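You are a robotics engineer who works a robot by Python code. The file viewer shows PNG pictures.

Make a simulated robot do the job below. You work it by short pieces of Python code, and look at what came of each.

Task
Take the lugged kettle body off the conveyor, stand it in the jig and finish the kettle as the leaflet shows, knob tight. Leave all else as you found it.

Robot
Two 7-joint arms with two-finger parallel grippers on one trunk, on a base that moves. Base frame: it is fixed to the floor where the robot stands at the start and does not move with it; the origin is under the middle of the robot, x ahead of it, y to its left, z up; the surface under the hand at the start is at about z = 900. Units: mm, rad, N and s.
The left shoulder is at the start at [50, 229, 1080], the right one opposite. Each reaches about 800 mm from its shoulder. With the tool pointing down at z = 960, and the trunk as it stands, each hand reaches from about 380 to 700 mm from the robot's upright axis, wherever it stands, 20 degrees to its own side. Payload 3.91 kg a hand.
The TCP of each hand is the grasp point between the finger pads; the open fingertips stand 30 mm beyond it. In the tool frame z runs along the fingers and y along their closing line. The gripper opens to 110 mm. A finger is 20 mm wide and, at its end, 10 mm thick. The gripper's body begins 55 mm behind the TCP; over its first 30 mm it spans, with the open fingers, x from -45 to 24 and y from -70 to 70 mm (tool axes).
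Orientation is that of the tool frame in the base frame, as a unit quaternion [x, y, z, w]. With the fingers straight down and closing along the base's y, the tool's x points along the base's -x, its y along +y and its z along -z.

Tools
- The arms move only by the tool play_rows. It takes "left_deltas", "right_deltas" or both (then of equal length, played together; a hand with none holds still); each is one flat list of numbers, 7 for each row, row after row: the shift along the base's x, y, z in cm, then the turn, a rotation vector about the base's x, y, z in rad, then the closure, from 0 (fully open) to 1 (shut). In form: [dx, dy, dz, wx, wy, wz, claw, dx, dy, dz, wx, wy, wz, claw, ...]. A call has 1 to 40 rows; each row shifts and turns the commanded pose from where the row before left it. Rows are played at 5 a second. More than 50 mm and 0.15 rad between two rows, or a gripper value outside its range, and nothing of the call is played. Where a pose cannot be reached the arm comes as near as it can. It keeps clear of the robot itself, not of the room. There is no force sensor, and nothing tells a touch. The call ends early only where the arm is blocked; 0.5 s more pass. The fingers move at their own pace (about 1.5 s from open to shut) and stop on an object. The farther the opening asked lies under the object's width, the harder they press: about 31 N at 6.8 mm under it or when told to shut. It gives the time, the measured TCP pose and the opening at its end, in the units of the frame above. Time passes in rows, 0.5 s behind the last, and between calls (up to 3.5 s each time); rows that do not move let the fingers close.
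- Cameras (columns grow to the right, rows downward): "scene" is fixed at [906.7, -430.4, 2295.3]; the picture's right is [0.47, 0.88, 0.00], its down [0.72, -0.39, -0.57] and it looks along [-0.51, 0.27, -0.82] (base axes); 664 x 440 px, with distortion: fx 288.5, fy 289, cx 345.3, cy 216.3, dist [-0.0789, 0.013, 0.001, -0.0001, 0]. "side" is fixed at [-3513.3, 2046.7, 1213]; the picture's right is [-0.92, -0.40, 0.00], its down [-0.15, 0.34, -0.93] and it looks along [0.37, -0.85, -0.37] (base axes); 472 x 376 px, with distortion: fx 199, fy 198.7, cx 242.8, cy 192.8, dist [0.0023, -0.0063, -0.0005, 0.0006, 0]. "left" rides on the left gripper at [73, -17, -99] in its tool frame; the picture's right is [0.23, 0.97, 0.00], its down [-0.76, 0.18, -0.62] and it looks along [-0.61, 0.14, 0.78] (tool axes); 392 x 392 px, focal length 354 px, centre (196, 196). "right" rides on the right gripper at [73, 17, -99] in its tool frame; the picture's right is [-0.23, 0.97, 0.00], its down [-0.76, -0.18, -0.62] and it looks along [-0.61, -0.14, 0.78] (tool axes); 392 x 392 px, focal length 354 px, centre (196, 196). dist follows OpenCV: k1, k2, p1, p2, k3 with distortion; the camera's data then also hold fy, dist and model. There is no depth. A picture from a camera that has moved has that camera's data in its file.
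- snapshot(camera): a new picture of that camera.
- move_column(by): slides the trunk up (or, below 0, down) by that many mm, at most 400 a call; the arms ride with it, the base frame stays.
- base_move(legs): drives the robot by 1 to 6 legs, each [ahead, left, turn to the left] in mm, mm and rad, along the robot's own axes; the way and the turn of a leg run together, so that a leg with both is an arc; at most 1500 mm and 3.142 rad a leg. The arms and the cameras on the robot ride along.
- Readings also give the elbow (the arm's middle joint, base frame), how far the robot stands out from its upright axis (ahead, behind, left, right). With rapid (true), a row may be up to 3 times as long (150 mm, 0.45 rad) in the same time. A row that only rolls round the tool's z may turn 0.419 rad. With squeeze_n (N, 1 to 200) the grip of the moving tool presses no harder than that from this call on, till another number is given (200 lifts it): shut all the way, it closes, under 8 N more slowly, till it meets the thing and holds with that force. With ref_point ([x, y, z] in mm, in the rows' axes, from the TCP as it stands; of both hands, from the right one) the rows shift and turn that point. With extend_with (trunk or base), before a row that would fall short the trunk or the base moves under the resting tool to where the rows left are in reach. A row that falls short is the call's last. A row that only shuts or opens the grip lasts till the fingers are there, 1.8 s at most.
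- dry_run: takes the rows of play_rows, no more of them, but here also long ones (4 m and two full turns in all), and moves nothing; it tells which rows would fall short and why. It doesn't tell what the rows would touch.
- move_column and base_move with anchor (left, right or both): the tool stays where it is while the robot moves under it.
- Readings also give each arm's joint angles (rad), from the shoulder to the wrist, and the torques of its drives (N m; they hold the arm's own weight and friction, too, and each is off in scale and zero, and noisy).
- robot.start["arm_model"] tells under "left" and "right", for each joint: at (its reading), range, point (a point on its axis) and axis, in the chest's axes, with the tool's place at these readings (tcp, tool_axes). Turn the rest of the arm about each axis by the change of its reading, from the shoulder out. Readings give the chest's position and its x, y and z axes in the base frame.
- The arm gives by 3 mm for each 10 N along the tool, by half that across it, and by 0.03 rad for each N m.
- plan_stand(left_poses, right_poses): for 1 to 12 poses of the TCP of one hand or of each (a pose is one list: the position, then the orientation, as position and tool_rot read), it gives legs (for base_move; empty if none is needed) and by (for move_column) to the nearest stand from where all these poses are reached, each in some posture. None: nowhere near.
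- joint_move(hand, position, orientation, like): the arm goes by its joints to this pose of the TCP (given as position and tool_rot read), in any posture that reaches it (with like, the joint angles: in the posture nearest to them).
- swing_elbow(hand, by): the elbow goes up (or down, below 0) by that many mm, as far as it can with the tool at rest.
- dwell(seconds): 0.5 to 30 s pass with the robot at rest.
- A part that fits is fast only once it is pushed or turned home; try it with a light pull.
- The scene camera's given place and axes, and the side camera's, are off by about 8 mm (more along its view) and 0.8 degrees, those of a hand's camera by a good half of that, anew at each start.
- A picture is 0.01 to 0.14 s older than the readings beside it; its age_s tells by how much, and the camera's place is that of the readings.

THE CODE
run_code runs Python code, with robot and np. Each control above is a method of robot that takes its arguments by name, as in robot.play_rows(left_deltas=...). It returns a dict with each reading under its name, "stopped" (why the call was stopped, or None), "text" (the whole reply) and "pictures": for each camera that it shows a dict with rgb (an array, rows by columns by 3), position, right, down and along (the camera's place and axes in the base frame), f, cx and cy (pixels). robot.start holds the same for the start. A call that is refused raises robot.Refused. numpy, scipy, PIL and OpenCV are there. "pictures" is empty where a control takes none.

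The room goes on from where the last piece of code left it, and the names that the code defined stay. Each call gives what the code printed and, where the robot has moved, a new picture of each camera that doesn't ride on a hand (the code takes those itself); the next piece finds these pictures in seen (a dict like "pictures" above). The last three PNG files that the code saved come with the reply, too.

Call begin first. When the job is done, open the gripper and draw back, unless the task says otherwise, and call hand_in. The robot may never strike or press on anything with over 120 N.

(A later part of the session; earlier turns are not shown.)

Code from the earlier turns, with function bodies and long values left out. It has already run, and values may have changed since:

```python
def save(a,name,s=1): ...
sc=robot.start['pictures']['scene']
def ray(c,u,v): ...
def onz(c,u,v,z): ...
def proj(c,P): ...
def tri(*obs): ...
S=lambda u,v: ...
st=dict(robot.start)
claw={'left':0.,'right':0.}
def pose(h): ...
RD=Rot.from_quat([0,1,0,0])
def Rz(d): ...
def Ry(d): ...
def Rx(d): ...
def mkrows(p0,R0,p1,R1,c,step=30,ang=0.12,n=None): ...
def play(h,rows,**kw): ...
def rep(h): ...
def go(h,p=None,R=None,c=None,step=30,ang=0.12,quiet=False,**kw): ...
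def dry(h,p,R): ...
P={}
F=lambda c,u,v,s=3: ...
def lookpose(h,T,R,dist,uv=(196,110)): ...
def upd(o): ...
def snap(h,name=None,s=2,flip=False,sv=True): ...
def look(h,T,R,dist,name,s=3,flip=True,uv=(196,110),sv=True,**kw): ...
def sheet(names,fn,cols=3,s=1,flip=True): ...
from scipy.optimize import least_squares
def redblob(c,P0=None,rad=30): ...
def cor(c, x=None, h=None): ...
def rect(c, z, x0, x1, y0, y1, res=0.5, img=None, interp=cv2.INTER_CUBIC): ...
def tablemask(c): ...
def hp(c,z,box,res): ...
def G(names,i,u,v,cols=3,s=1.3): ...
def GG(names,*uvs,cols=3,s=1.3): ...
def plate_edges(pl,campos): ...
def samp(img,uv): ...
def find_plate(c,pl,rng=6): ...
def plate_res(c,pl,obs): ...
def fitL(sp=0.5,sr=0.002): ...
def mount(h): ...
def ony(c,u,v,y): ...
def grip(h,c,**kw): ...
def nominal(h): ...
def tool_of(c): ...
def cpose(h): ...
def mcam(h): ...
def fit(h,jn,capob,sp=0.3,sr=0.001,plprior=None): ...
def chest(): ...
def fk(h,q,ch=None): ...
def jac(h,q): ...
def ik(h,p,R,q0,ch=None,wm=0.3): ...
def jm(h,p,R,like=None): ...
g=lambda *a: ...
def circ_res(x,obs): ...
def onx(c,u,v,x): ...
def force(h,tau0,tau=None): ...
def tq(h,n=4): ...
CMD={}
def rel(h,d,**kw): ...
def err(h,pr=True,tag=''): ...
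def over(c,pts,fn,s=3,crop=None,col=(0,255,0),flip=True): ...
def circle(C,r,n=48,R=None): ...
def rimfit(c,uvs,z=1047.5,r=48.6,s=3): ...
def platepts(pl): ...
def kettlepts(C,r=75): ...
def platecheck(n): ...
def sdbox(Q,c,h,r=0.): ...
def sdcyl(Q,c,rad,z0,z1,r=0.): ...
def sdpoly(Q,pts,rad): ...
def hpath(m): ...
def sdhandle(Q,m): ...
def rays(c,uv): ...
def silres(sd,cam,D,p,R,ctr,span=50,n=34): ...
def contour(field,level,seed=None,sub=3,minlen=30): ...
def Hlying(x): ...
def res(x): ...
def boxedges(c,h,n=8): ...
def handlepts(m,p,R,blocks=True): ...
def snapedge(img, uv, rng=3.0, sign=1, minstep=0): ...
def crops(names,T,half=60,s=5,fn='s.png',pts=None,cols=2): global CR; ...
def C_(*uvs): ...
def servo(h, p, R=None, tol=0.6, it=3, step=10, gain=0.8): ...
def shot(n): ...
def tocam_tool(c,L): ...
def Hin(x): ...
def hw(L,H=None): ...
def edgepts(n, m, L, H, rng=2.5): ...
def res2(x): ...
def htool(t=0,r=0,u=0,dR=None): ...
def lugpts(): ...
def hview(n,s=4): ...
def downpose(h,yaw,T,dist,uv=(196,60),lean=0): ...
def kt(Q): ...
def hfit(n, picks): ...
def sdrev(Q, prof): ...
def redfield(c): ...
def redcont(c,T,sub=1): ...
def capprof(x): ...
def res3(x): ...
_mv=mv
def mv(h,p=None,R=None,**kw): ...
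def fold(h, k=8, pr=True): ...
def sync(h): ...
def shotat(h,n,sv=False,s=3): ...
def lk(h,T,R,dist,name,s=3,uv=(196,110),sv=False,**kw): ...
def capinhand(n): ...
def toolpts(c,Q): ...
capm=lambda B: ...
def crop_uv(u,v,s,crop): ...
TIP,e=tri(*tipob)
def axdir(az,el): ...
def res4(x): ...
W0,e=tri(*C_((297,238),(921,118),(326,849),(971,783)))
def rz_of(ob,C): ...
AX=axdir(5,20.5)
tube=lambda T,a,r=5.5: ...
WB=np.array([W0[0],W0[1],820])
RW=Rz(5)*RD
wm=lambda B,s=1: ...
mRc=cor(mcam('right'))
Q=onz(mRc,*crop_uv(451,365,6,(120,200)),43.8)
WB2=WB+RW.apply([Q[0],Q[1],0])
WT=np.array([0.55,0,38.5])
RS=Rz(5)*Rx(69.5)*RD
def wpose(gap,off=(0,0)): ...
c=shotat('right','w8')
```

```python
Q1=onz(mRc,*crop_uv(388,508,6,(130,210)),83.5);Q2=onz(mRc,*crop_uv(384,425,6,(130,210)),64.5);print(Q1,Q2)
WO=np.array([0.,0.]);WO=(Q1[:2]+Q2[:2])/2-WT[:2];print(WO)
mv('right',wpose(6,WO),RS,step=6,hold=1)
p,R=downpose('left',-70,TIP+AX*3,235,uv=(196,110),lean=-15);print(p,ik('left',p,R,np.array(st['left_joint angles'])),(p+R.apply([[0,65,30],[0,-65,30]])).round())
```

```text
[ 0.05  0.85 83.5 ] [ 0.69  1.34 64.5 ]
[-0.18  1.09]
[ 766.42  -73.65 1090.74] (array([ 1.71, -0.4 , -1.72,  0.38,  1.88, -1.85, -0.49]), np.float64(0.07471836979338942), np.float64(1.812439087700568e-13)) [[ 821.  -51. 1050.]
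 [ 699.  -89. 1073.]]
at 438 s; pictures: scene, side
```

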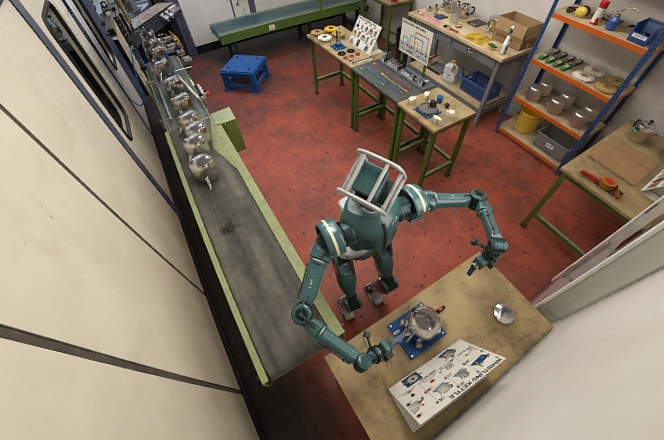

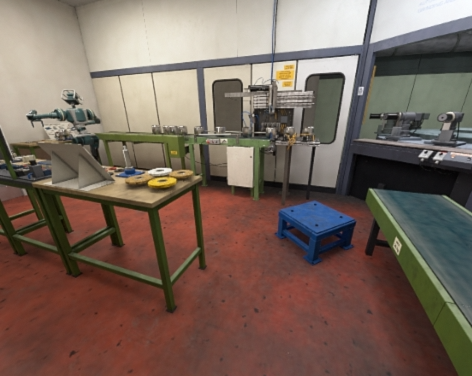

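```python
Rv=Rz(-85)*Ry(-18)*RD
p=lookpose('left',TIP+AX*3,Rv,230);print(p,ik('left',p,Rv,np.array(st['left_joint angles'])),(p+Rv.apply([[0,65,30],[0,-65,30]])).round())
mv('left',[720,200,1100],Rz(-60)*Ry(-10)*RD)
lk('left',TIP+AX*3,Rv,230,'x0',step=20);crops(['x0'],TIP+AX*3,45,10,cols=1)
```

```text
[ 743.4   -27.56 1072.41] (array([ 1.61,  0.27, -1.52,  1.46,  1.69, -1.33, -0.29]), np.float64(0.0003960403857592262), np.float64(0.6689056206798552)) [[ 809.  -31. 1044.]
 [ 679.  -42. 1044.]]
at 444 s; pictures: scene, side, s.png
```

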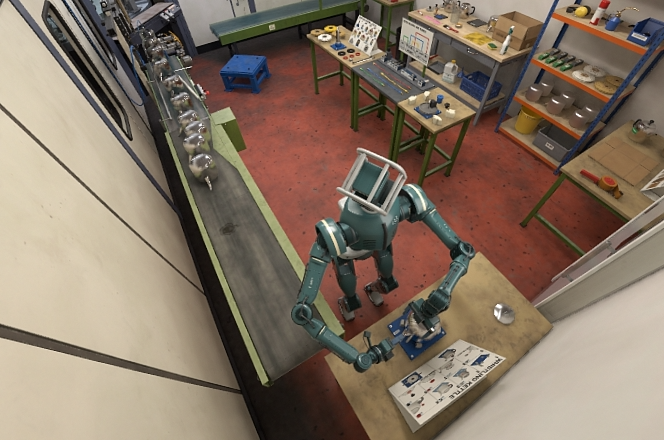

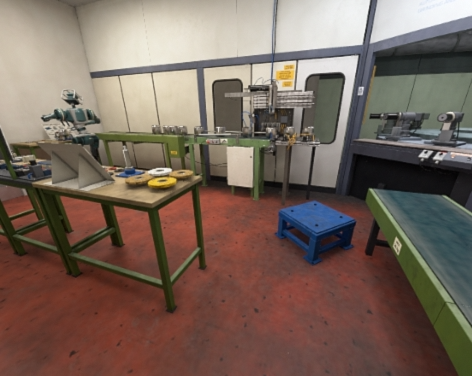

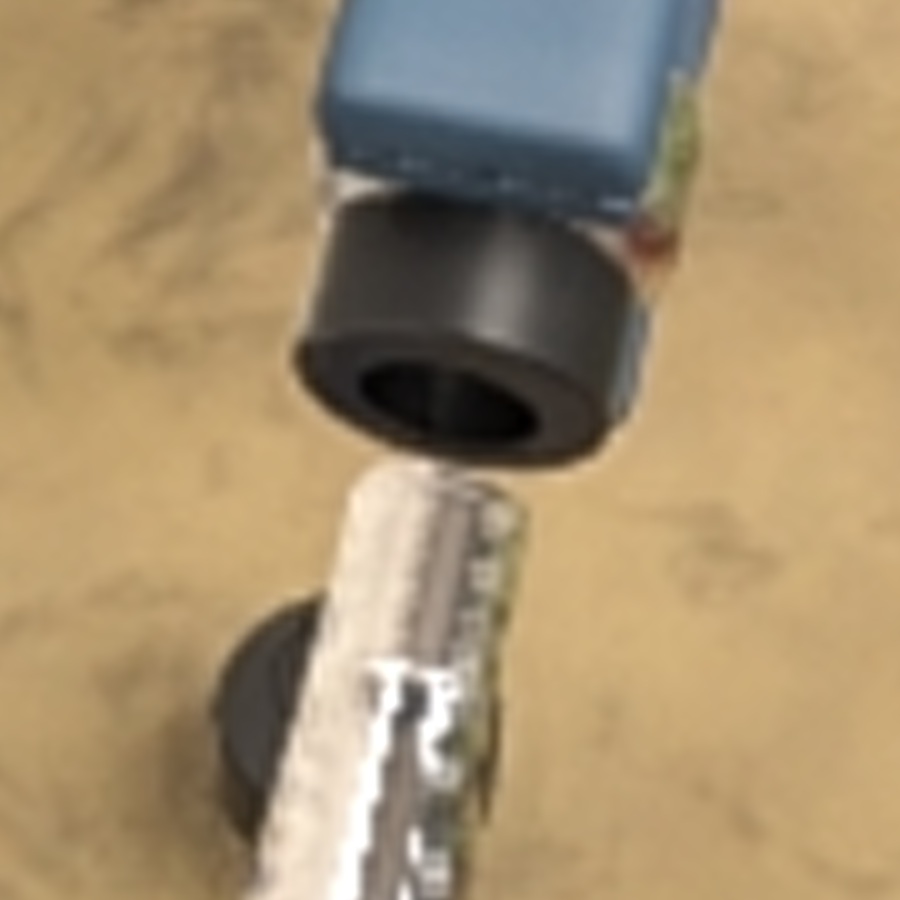

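```python
WO=WO+[0.7,0]
mv('right',wpose(2,WO),RS,step=3,hold=1);t0=np.array(st['right_joint torques']);ns=[]
for gp in (-1,-3,-5,-7,-9,-11,-13,-15):
    _mv('right',wpose(gp,WO),RS,step=2,hold=1);e,w=err('right',False);f=RS.inv().apply(force('right',t0));print(gp,'err',RS.inv().apply(e),'F',f)
    n='x%d'%(-gp);snap('left',n,sv=False);ns.append(n)
    if np.linalg.norm(f)>7:break
crops(ns[-6:],TIP,45,6,cols=3)
```

```text
-1 err [ 0.23 -0.23 -0.32] F [-0.41  0.01  0.36]
-3 err [-0.89  0.05 -0.89] F [-0.17  0.04 -0.13]
-5 err [-0.09 -0.56 -0.78] F [-0.39  0.51 -0.2 ]
-7 err [ 0.8  -0.84  0.23] F [-0.29  0.29  0.59]
-9 err [ 1.83  0.31 -0.62] F [-0.05  0.78  0.48]
-11 err [ 0.8   0.15 -1.  ] F [-0.99  1.05  0.45]
-13 err [ 0.59 -0.26 -1.75] F [-0.03  1.91 -2.71]
-15 err [ 1.07  0.26 -3.71] F [-0.7   2.75 -4.79]
at 450 s; pictures: scene, side, s.png
```

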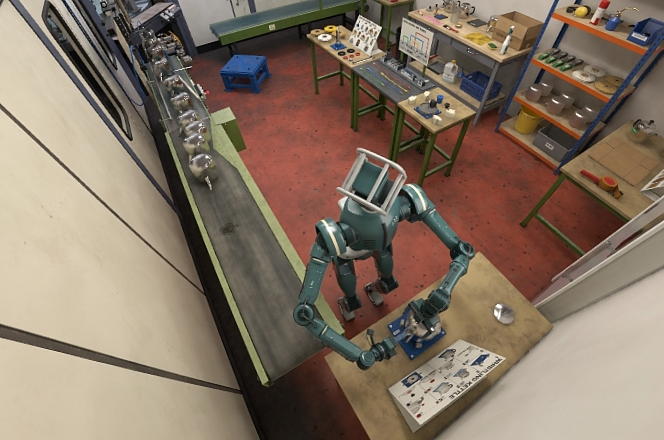

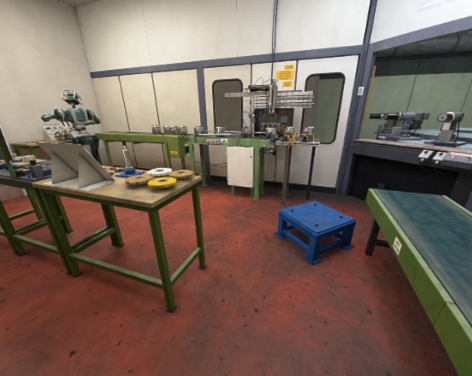

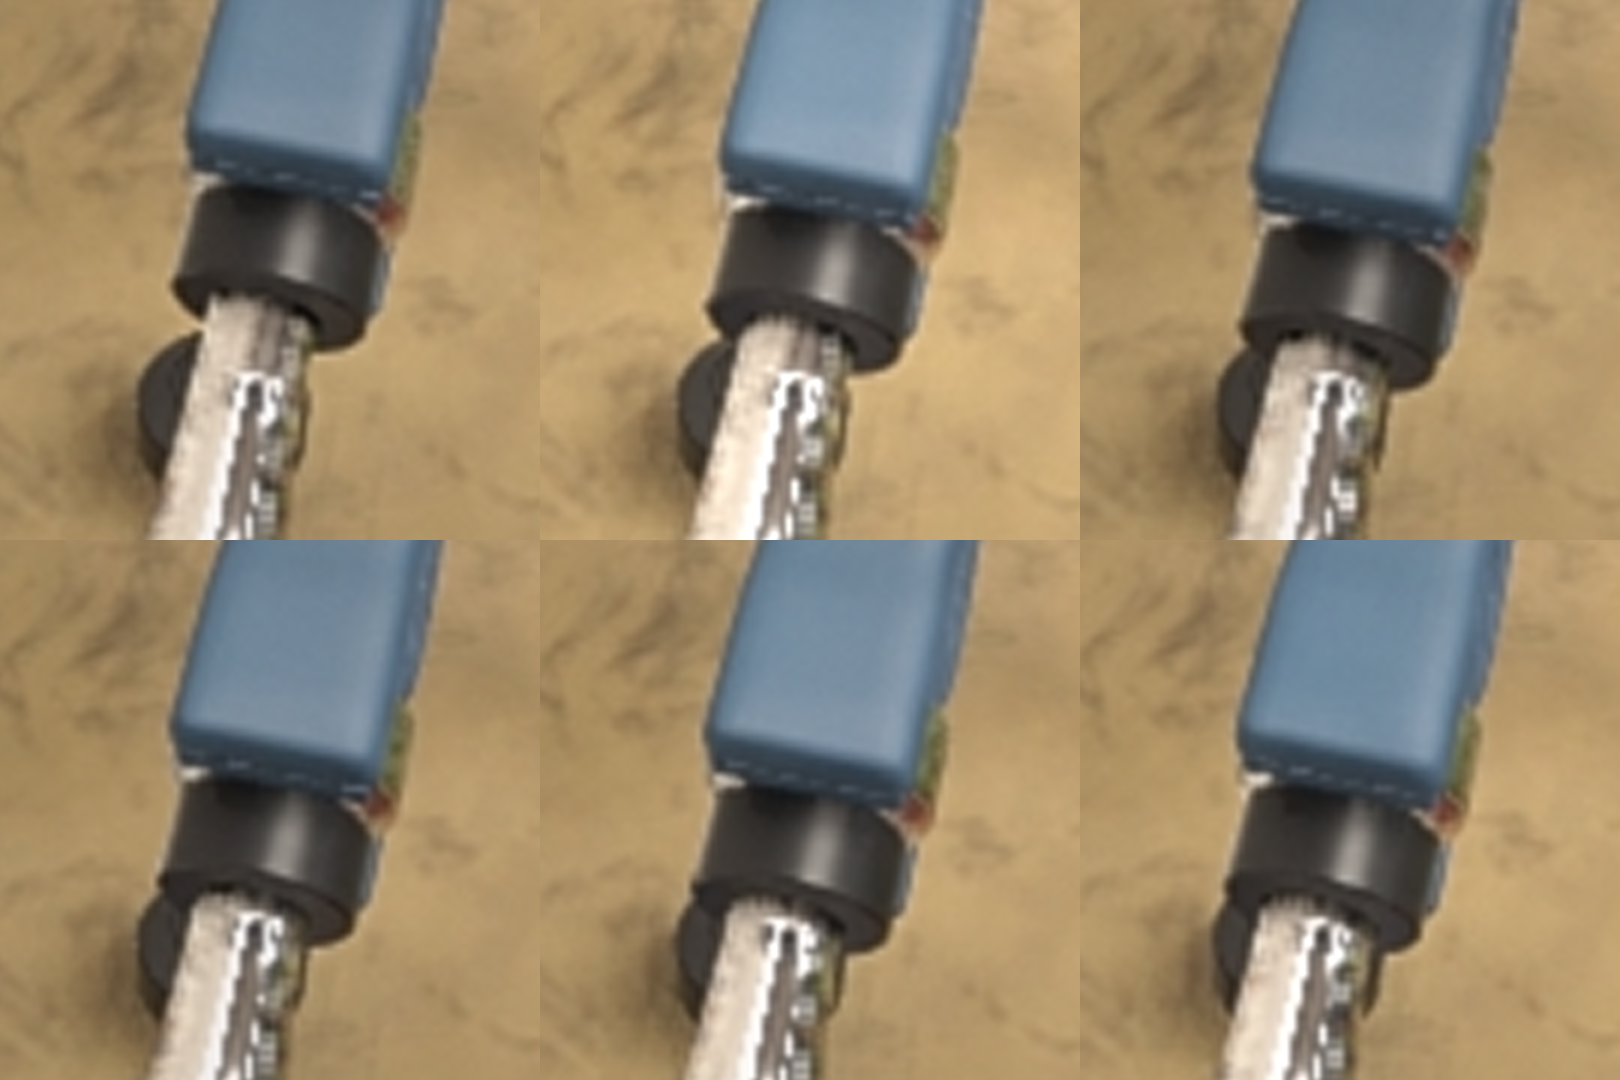

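```python
ns=[]
for i,gp in enumerate((-17,-19,-15,-11.5,-9.5,-8)):
    _mv('right',wpose(gp,WO),RS,step=2,hold=1);e,w=err('right',False);f=RS.inv().apply(force('right',t0));print(gp,'err',RS.inv().apply(e),'F',f)
    n='y%d'%i;snap('left',n,sv=False);ns.append(n)
crops(ns,TIP,45,6,cols=3)
```

```text
-17 err [ 0.65 -0.06 -5.97] F [-1.76  1.99 -8.15]
-19 err [ 0.18  0.01 -7.64] F [ -0.6    2.43 -12.36]
-15 err [-0.42  0.59 -3.19] F [-1.68  0.68 -5.22]
-11.5 err [ 0.49  0.11 -1.56] F [-0.84  1.6  -1.7 ]
-9.5 err [ 0.74  0.16 -0.05] F [-1.56  1.13  1.68]
-8 err [ 0.75 -0.09  0.34] F [-0.69  1.15  1.98]
at 454 s; pictures: scene, side, s.png
```

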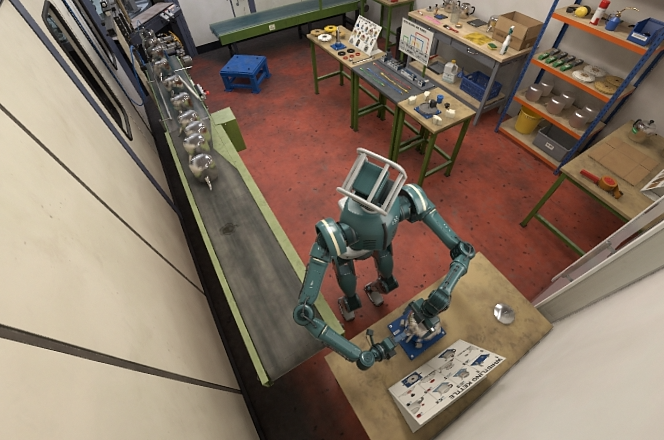

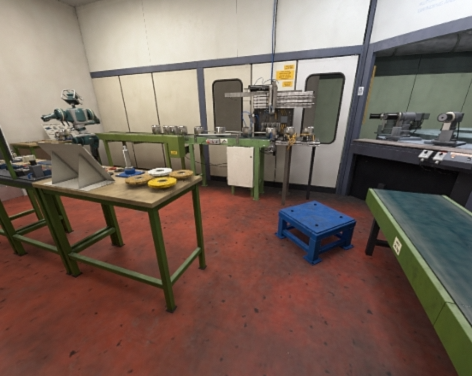

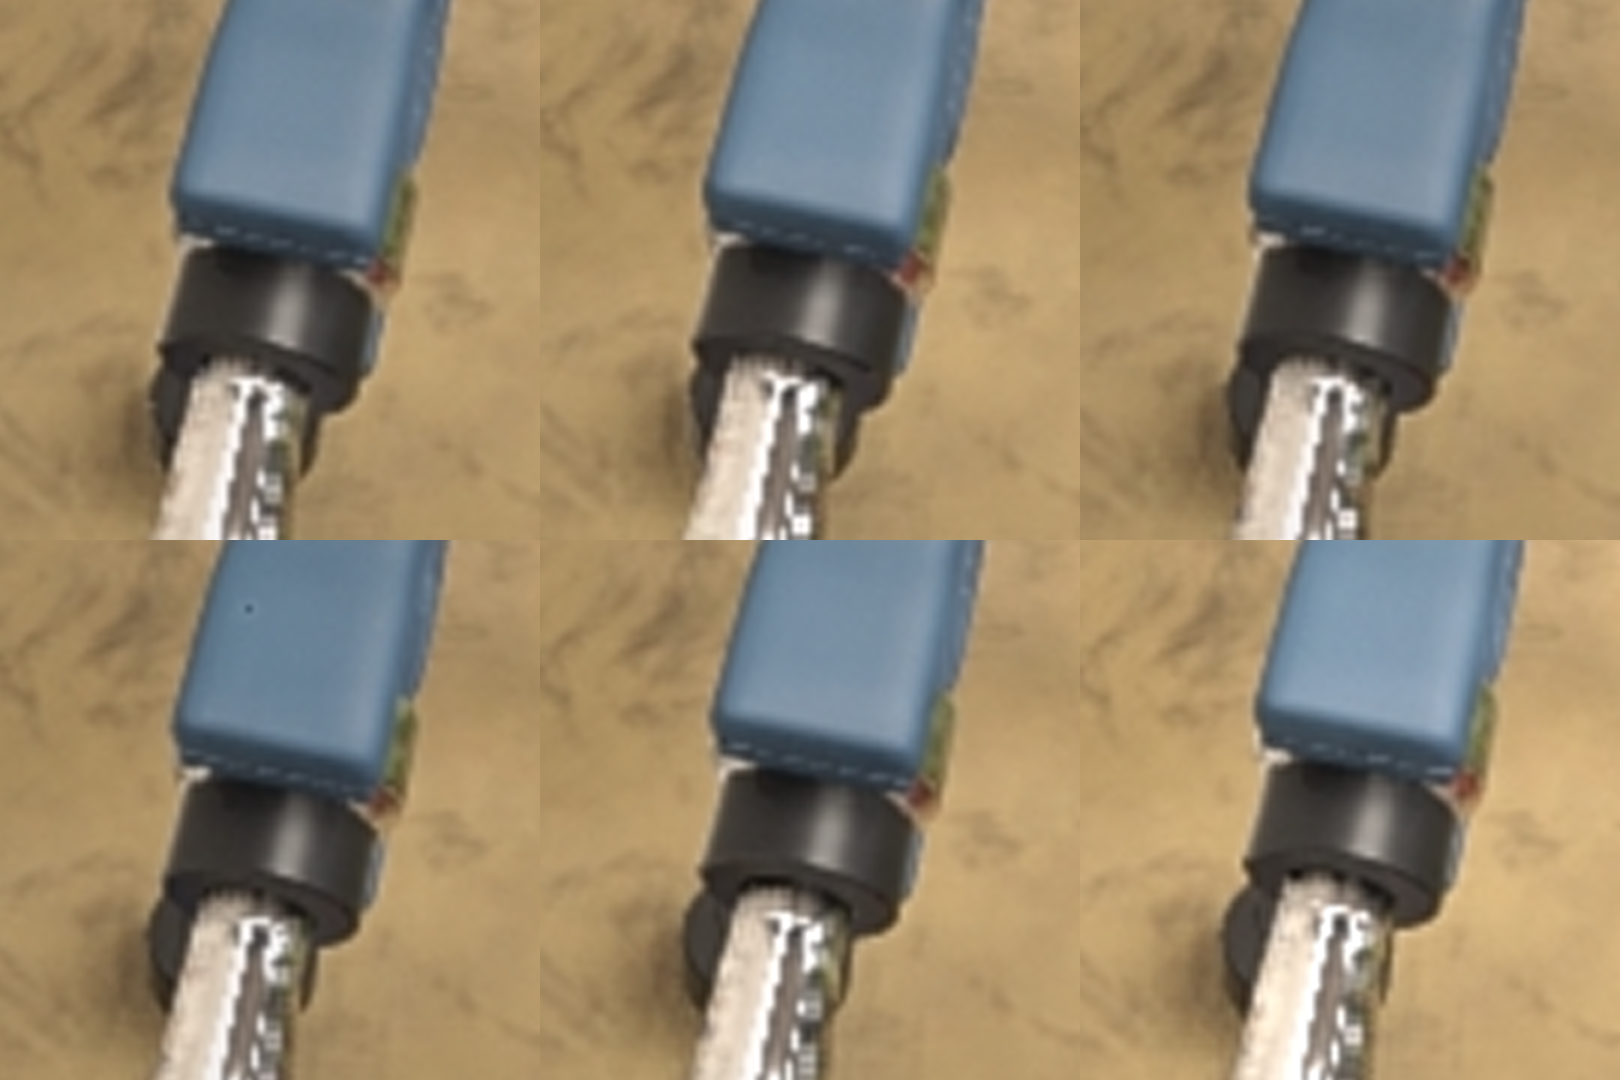

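```python
ns=['y1','y4','y5']
for i,gp in enumerate((-6.5,-5,-3.5)):
    _mv('right',wpose(gp,WO),RS,step=2,hold=1);e,w=err('right',False);f=RS.inv().apply(force('right',t0));print(gp,'err',RS.inv().apply(e),'F',f)
    n='y%d'%(i+6);snap('left',n,sv=False);ns.append(n)
    if f[2]>6:break
u0,v0=CR[0][1:3]
save(np.hstack([over(P[n],[[0,0,-9e4]],None,6,(u0+18,v0+20,u0+72,v0+150)) for n in ns]),'s.png')
```

```text
-6.5 err [-0.   -0.2   0.87] F [-0.55 -1.23  2.56]
-5 err [-0.2  -0.23  1.26] F [-0.85 -1.29  2.5 ]
-3.5 err [ 0.14 -0.01  2.71] F [-2.52 -1.77  5.66]
at 456 s; pictures: scene, side, s.png
```

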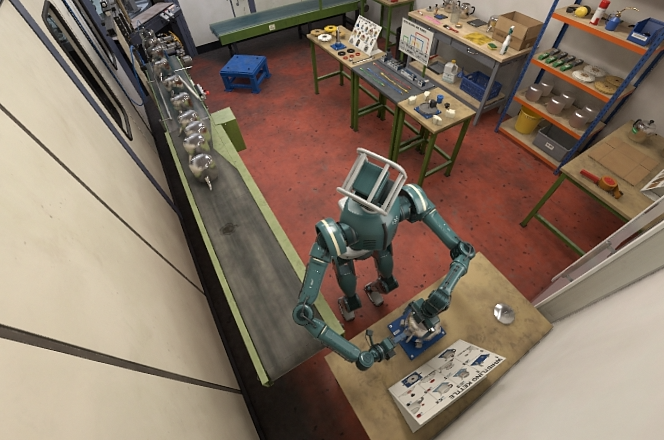

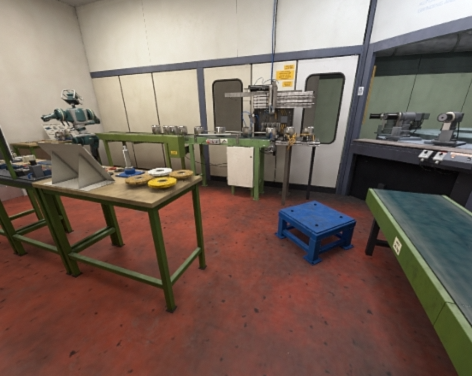

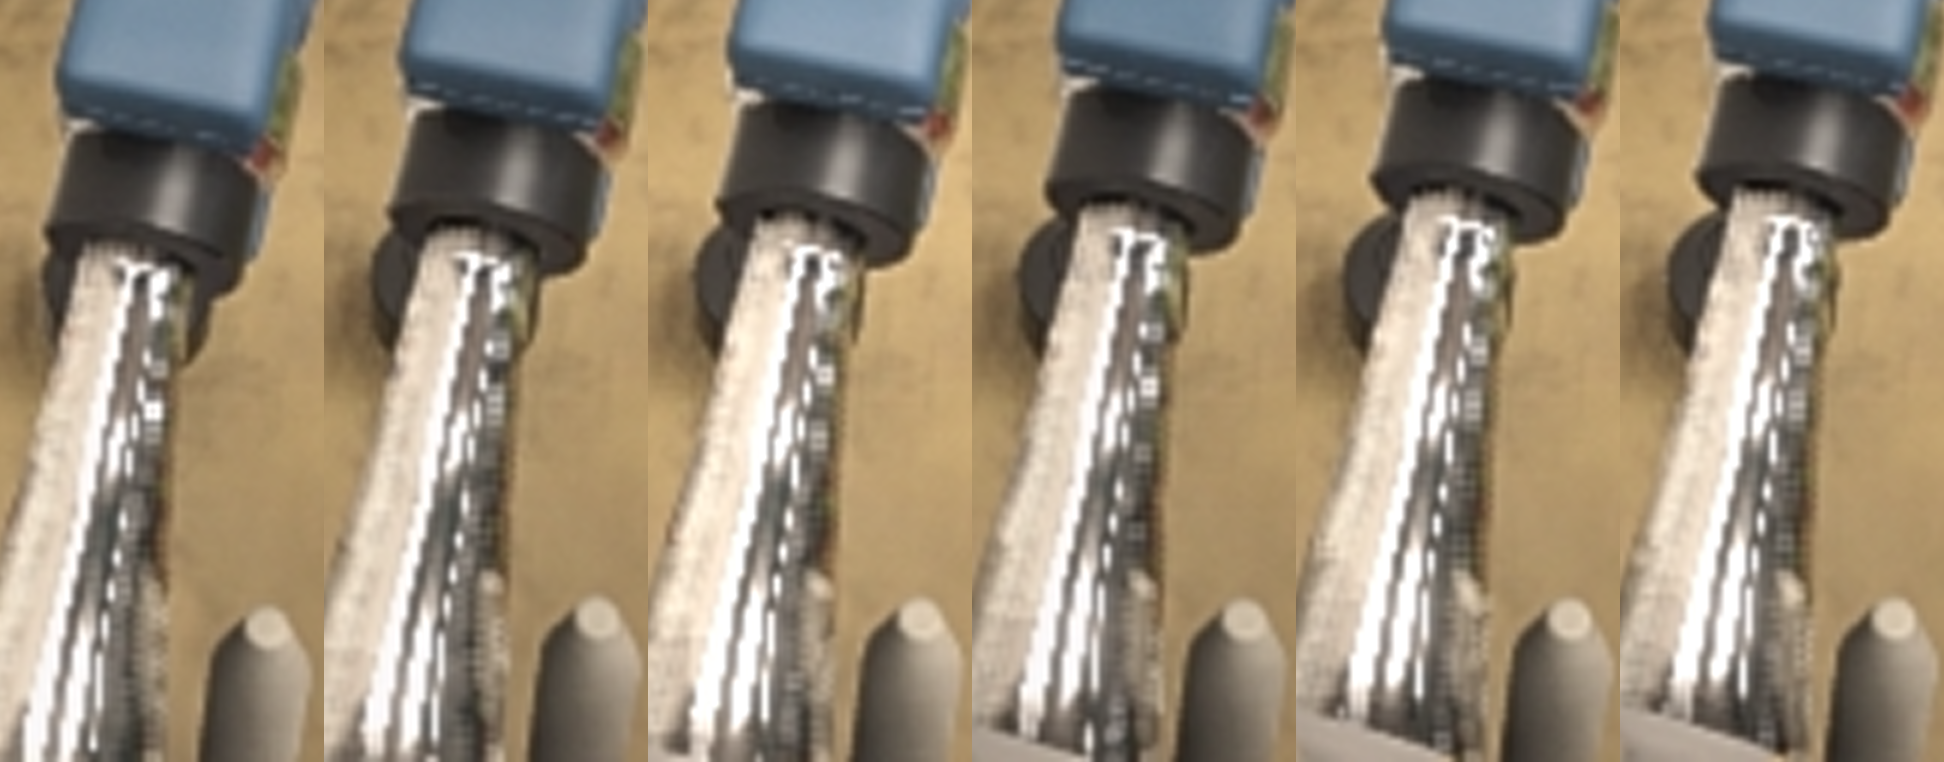

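```python
for gp in (-7,-11,-14,-17,-13,-10.8):
    _mv('right',wpose(gp,WO),RS,step=2,hold=1);f=RS.inv().apply(force('right',t0));print(gp,'F',f)
snap('left','y9',sv=False)
grip('right',1-42/110);_mv('right',wpose(40,WO),RS,step=12)
snap('left','y10',sv=False);crops(['y9','y10'],TIP,55,7)
mv('right',wpose(70,WO)+[0,0,30],RS);mv('right',[720,-230,1080],RD,ang=.1)
mv('left',[740,250,1110],Rz(-40)*RD)
```

```text
-7 F [-1.48 -0.68  0.95]
-11 F [-0.32  1.54 -2.49]
-14 F [-0.74  2.78 -6.16]
-17 F [  0.94   2.93 -11.12]
-13 F [-0.36  3.04 -4.61]
-10.8 F [-0.92  2.4  -0.84]
right width 42.6
at 469 s; pictures: scene, side, s.png
```

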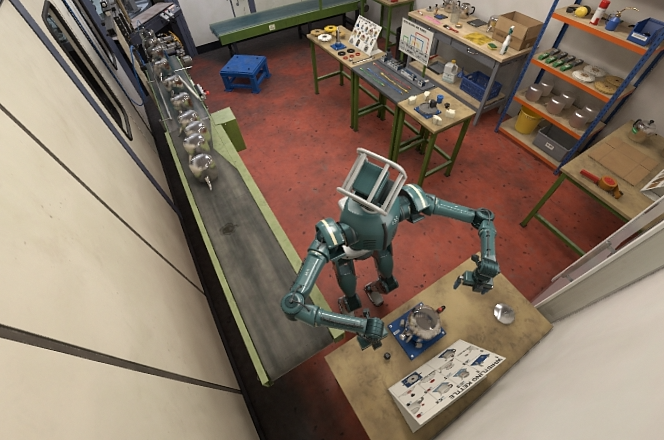

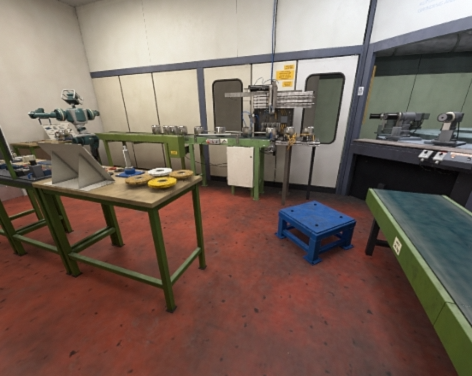

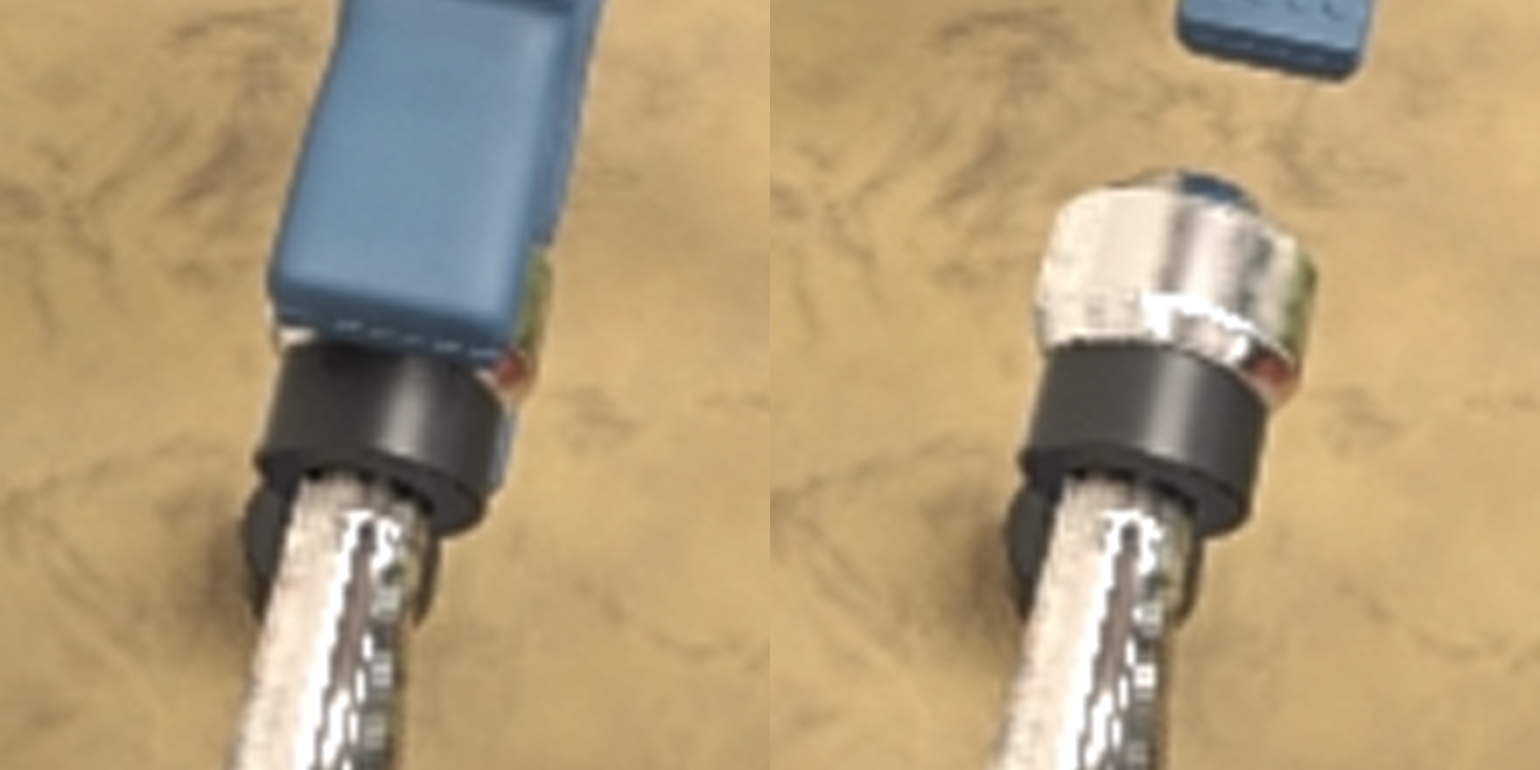

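```python
mv('right',[700,-230,1200],RD,c=0);mv('left',[640,430,1190],RD)
o=upd(robot.base_move(legs=[[0,200,0],[40,0,0],[0,0,-0.78]]));print(st['robot x, y, heading'],st['stands out'],st['chest position'])
upd(robot.move_column(by=-90));sync('left');sync('right');rep('left');rep('right');print(st['chest position'],st['left_elbow'],st['right_elbow'])
```

```text
[298.3, 214.5, -0.799] [492.0, 295.0, 589.0, 520.0] [297.8, 216.1, 1228.8]
left p [ 862.9  232.4 1099.4] x [-0.7   0.71  0.  ] y [0.71 0.7  0.  ] z [ 0.  0. -1.] w 109.8 q [ 1.72  1.36 -1.26  1.81  1.72 -2.01  0.5 ] t 479.1
right p [ 433.  -271.2 1110.4] x [-0.7   0.71 -0.  ] y [ 0.71  0.7  -0.  ] z [ 0. -0. -1.] w 109.7 q [ 1.89  0.88 -1.49  1.74  1.83 -1.85  0.89] t 479.1
[298.8, 215.6, 1140.7] [768.4, 488.9, 1160.3] [145.0, -281.5, 1210.3]
at 479 s; pictures: scene, side
```

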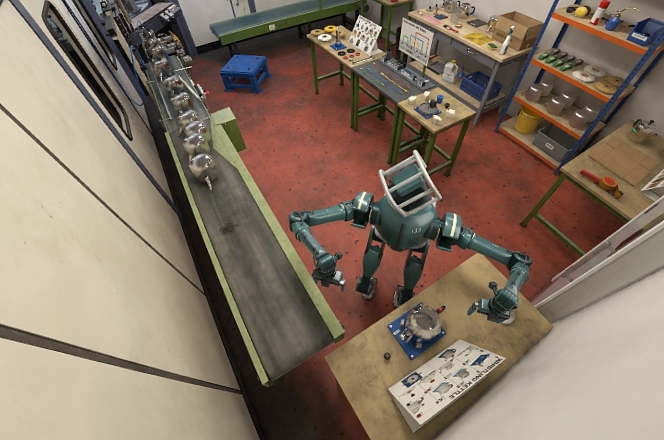

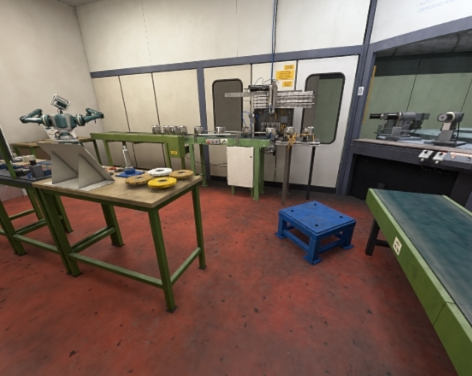

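```python
LID=np.array([900,470,840])
V=[(Rz(-20)*RD,240),(Rz(30)*Ry(-45)*RD,250),(Rz(80)*Ry(-20)*RD,240),(Rz(-75)*RD,240)]
mv('left',[860,400,1030],Rz(-20)*RD)
for i,(R,d) in enumerate(V):
    if i==3: mv('left',[880,460,990],RD)
    lk('left',LID,R,d,'l%d'%i);print(CMD['left'][0],st['left_elbow'])
DS=np.array([1033,260,824])
lk('left',DS,Rz(-45)*RD,330,'t0',sv=True);rep('left');print(st['left_elbow'])
fold('left')
crops(['l0','l1','l2','l3'],LID,100,4)
```

```text
[873.31 473.86 958.29] [614.1, 628.2, 1136.5]
>> left hand out of reach, approached as far as the arm can: row 9 (row 9: joint 4 at its end (1 is at the shoulder); short by 7.0 mm and 0.052 rad)
Traceback (most recent call last):
  File "code84", line 7, in <module>
    lk('left',LID,R,d,'l%d'%i);print(CMD['left'][0],st['left_elbow'])
    ~~^^^^^^^^^^^^^^^^^^^^^^^^
  File "code65", line 16, in lk
    p=lookpose(h,T,R,dist,uv);mv(h,p,R,hold=2,**kw);return shotat(h,name,sv,s)
                              ~~^^^^^^^^^^^^^^^^^^^
  File "code65", line 5, in mv
    o=_mv(h,p,R,**kw);p1,R1_=pose(h);ERR[h].append(np.r_[p1-CMD[h][0],(R1_*CMD[h][1].inv()).as_rotvec()]);return o
  File "code30", line 18, in mv
    sync(h);raise RuntimeError('move cut short')
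            ^^^^^^^^^^^^^^^^^^^^^^^^^^^^^^^^^^^^
RuntimeError: move cut short
at 484 s; pictures: scene, side
```

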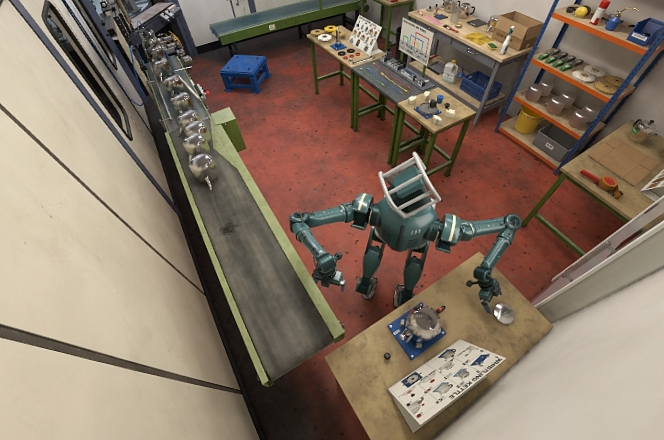

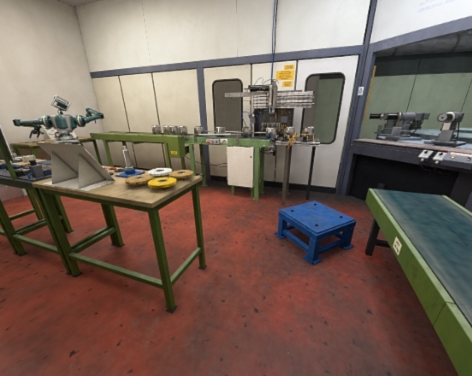

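```python
rep('left');print(st['left_elbow'])
mv('left',CMD['left'][0]+[8,4,0],hold=2);shotat('left','l1')
def ok(h,p,R):
    p0,R0=CMD[h];rows=mkrows(p0,R0,p,R,claw[h],45,0.14)
    t=robot.dry_run(**{h+'_deltas':[float(x) for r_ in rows for x in r_]})['text']
    if 'every row is in reach' not in t: print('dry:',t[:300]);return False
    return True
for i,(R,d) in ((2,(Rz(80)*Ry(-15)*RD,240)),(3,(Rz(-75)*RD,240))):
    if i==3: mv('left',[880,460,990],RD)
    if ok('left',lookpose('left',LID,R,d),R): lk('left',LID,R,d,'l%d'%i);print(CMD['left'][0],st['left_elbow'])
DS=np.array([1033,260,824])
R=Rz(-55)*RD
if ok('left',lookpose('left',DS,R,330),R): lk('left',DS,R,330,'t0',sv=True);rep('left');print(st['left_elbow'])
fold('left')
crops(['l0','l1','l2','l3'],LID,100,4)
```

```text
left p [817.  421.6 915.7] x [-0.73 -0.28 -0.62] y [-0.38  0.92  0.04] z [ 0.56  0.27 -0.78] w 109.8 q [ 1.54  2.14 -1.86  2.52  0.65 -1.47  1.69] t 484.5
[588.3, 636.3, 1127.1]
[895.67 413.78 947.42] [686.5, 583.1, 1124.5]
[887.86 494.08 958.29] [619.1, 624.7, 1119.3]
left p [ 984.9  303.9 1025.6] x [-0.57  0.82 -0.  ] y [0.82 0.57 0.  ] z [ 0.01 -0.   -1.  ] w 109.8 q [ 1.66  1.39 -1.42  1.38  1.54 -1.81 -0.17] t 495.3
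[764.8, 497.3, 1144.4]
fold left 8 [ 1.07 -0.98  1.03] [ 0.06 -0.03 -0.05] sd [0.76 0.99 0.91]
at 495 s; pictures: scene, side, t0.png, s.png
```

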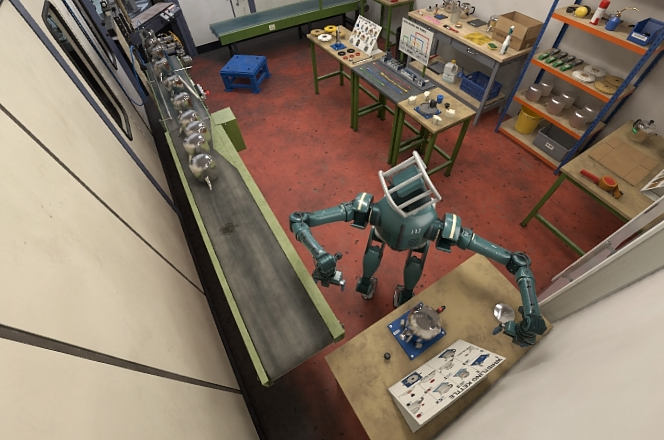

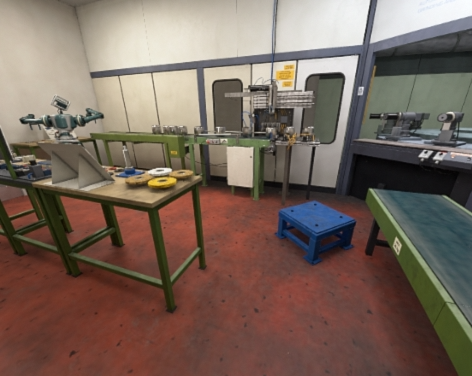

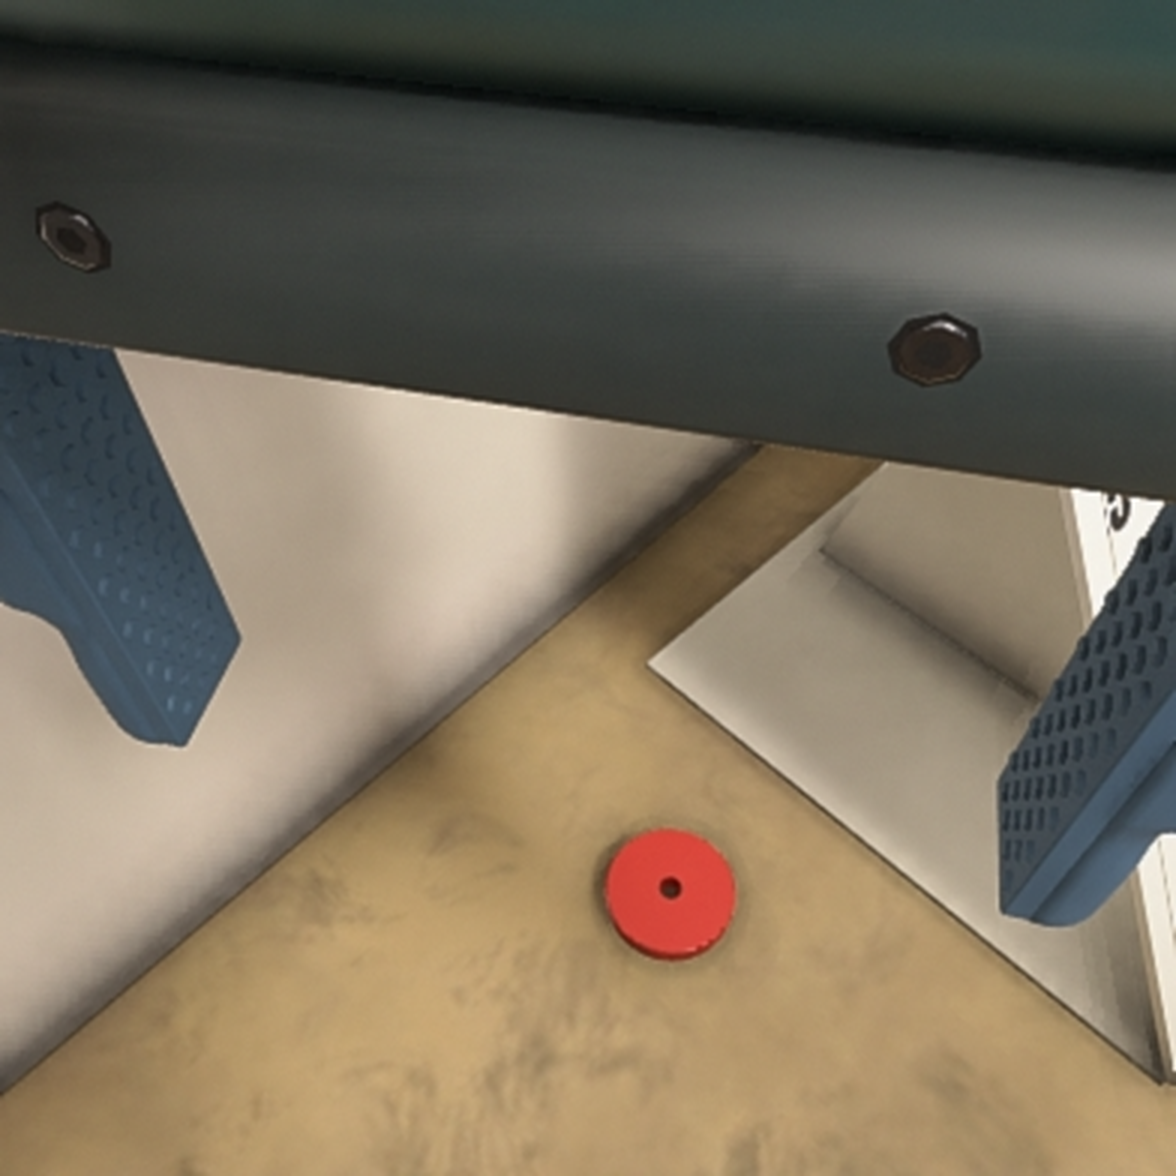

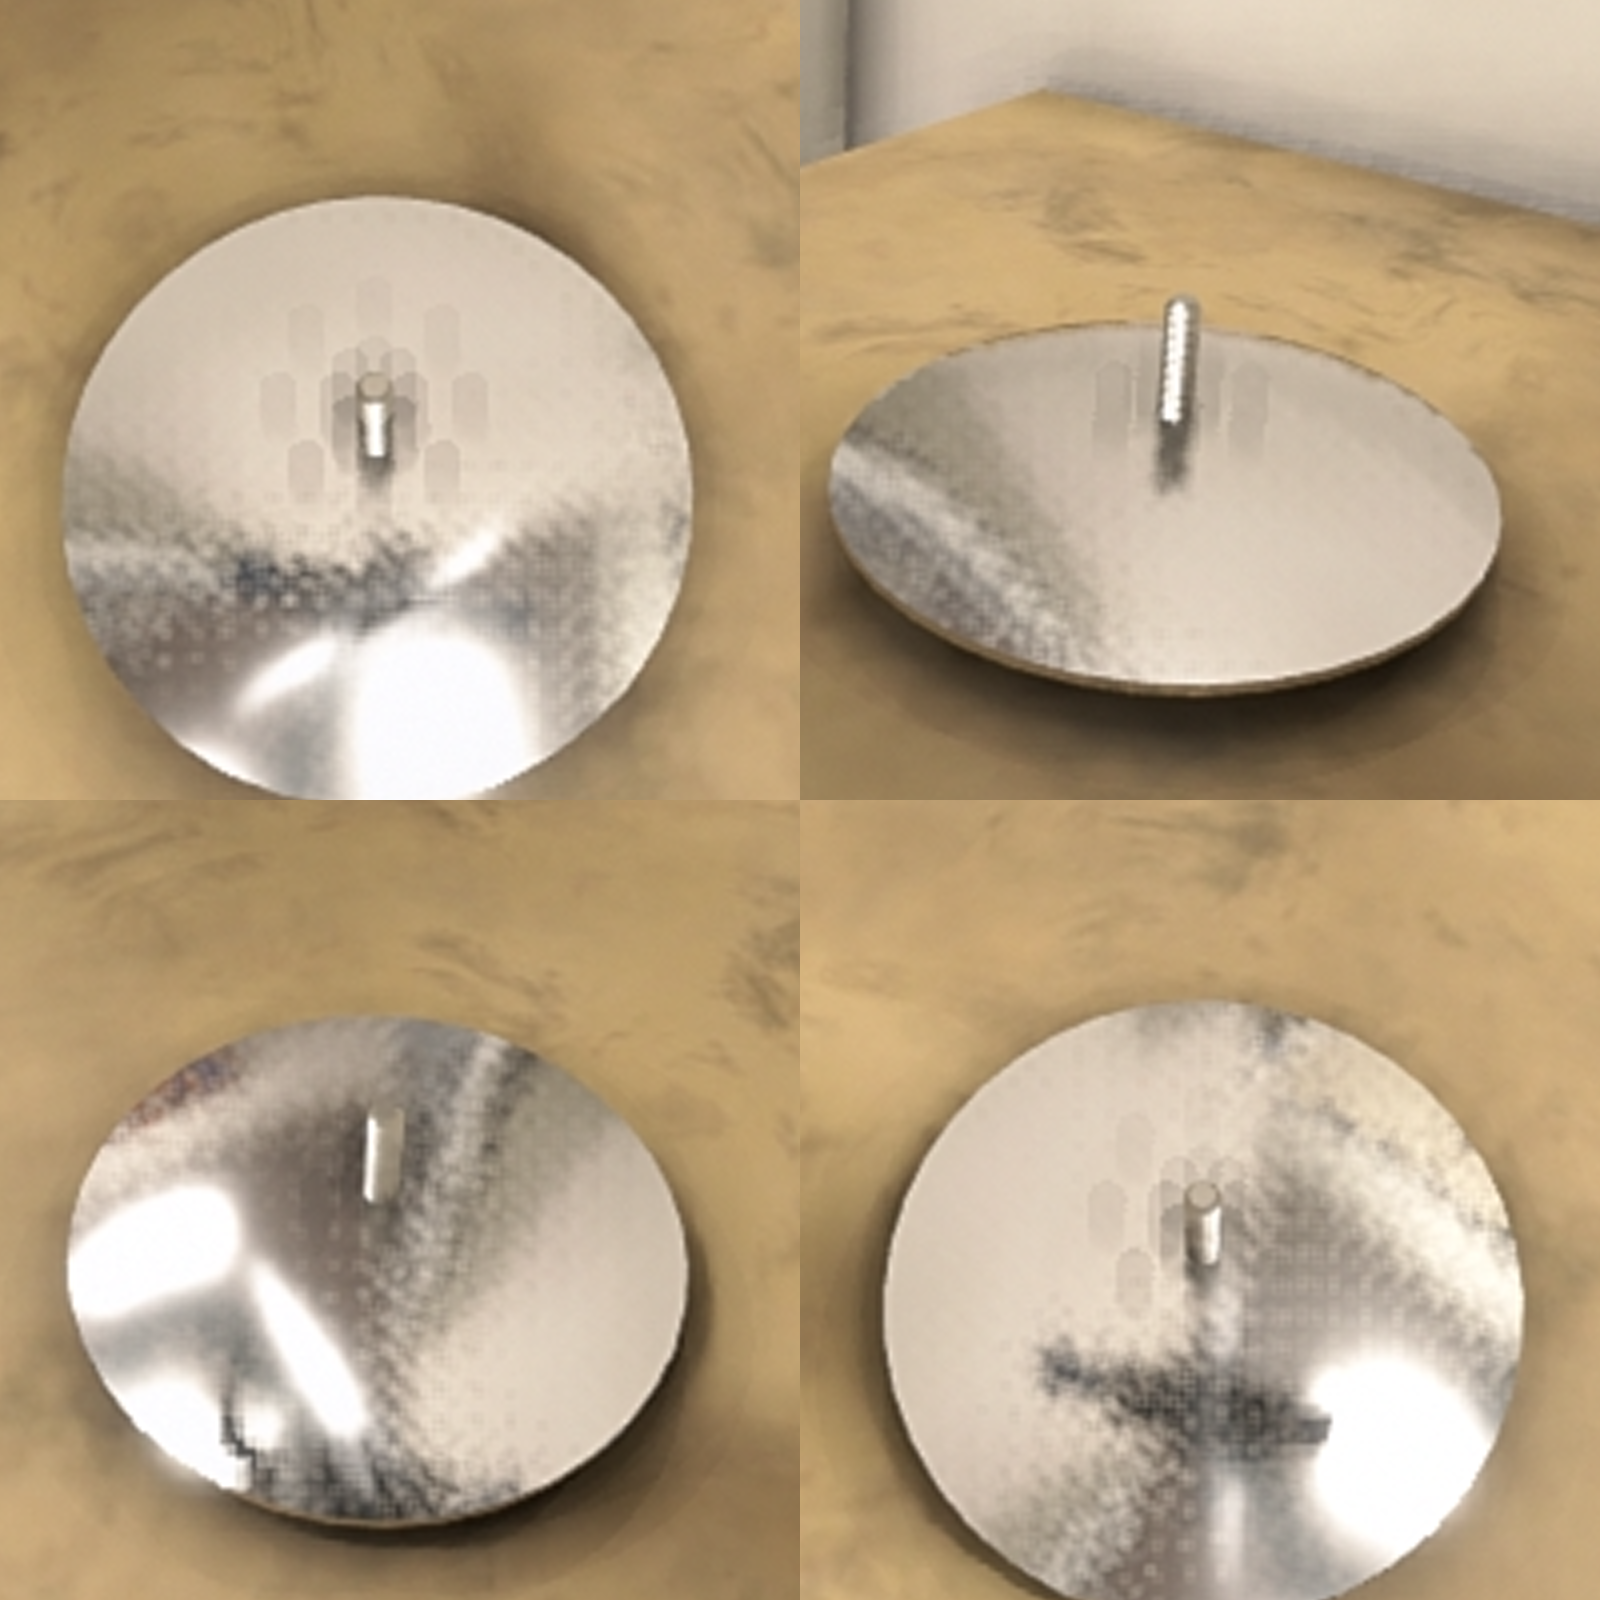

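```python
ST,e=tri(*C_((374,386),(1182,301),(385,1118),(1203,1198)));print('stud top',ST,e)
print('stud base',tri(*C_((375,450),(1174,420),(380,1192),(1206,1256))))
ro=C_((63,510),(380,195),(693,510),(600,720),(150,725),(830,480),(1501,515),(1200,682),(950,635),(1400,388),(67,1265),(380,1015),(689,1275),(400,1520),(884,1300),(1210,1000),(1524,1310),(1000,1540))
s_=least_squares(circ_res,[900,470,830,52],args=(ro,));print(s_.x,s_.fun);LR=s_.x.copy()
print('stud r',rz_of(C_((1163,340))[0],ST),rz_of(C_((1198,340))[0],ST))
c=cor(P['t0'])
print('disc',onz(*F(c,670,887),826),[np.linalg.norm(onz(*F(c,*p_),826)-onz(*F(c,670,887),826)).round(1) for p_ in((606,888),(736,888),(670,829),(680,888))])
print('stand',onz(*F(c,648,662),821),onz(*F(c,1163,1083),821),'wall',onz(*F(c,760,447),820),onz(*F(c,3,1092),820))
print('leaflet top',tri(F(cor(P['lf2']),321,537),(sc,505.5,358.2)))
```

```text
stud top [896.74 474.75 856.17] [0.62 1.38 0.82 0.92]
stud base (array([896.07, 475.12, 836.16]), array([1.55, 2.1 , 0.49, 1.  ]))
[896.61 474.67 829.3   52.72] [ 0.08 -0.63  0.12  1.15  1.84 -1.61  1.13 -0.71 -0.49 -0.05  0.57 -0.3  -0.03  0.    0.81 -0.94 -0.7  -0.25]
stud r (1.4, 850.4) (4.0, 850.9)
disc [1010.42  249.08  826.  ] [np.float64(18.9), np.float64(19.4), np.float64(18.6), np.float64(2.9)]
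stand [1074.76  194.64  821.  ] [884.22 189.8  821.  ] wall [1120.77   84.56  820.  ] [1092.79  419.49  820.  ]
leaflet top (array([1057.96,  206.71, 1079.04]), array([1.33, 1.33]))
at 495 s; pictures: none, as the robot has not moved
```

```python
RM=np.array([742,49,980.])
mv('left',[850,250,1090],Rz(-55)*RD)
V=[(Rz(-55)*RD,225),(Rz(-110)*Ry(-15)*RD,230),(Rz(-10)*Ry(5)*RD,225),(Rz(-85)*Ry(-35)*RD,240)]
for i,(R,d) in enumerate(V):
    p=lookpose('left',RM,R,d);assert p[2]>1030
    if ok('left',p,R): lk('left',RM,R,d,'r%d'%i);print(CMD['left'][0],st['left_elbow'])
fold('left')
crops(['r0','r1','r2','r3'],RM,100,4,pts=circle(RM,49.5))
```

```text
[ 727.07   63.19 1084.71] [802.6, 342.8, 1194.0]
[ 754.74   97.33 1079.75] [799.0, 426.9, 1161.8]
[ 730.47   46.88 1086.07] [799.7, 329.9, 1198.4]
[ 728.73  137.65 1061.75] [735.3, 539.7, 1142.3]
fold left 8 [ 0.26 -0.32 -1.3 ] [-0.08 -0.12 -0.  ] sd [0.95 0.93 0.76]
at 508 s; pictures: scene, side, s.png
```

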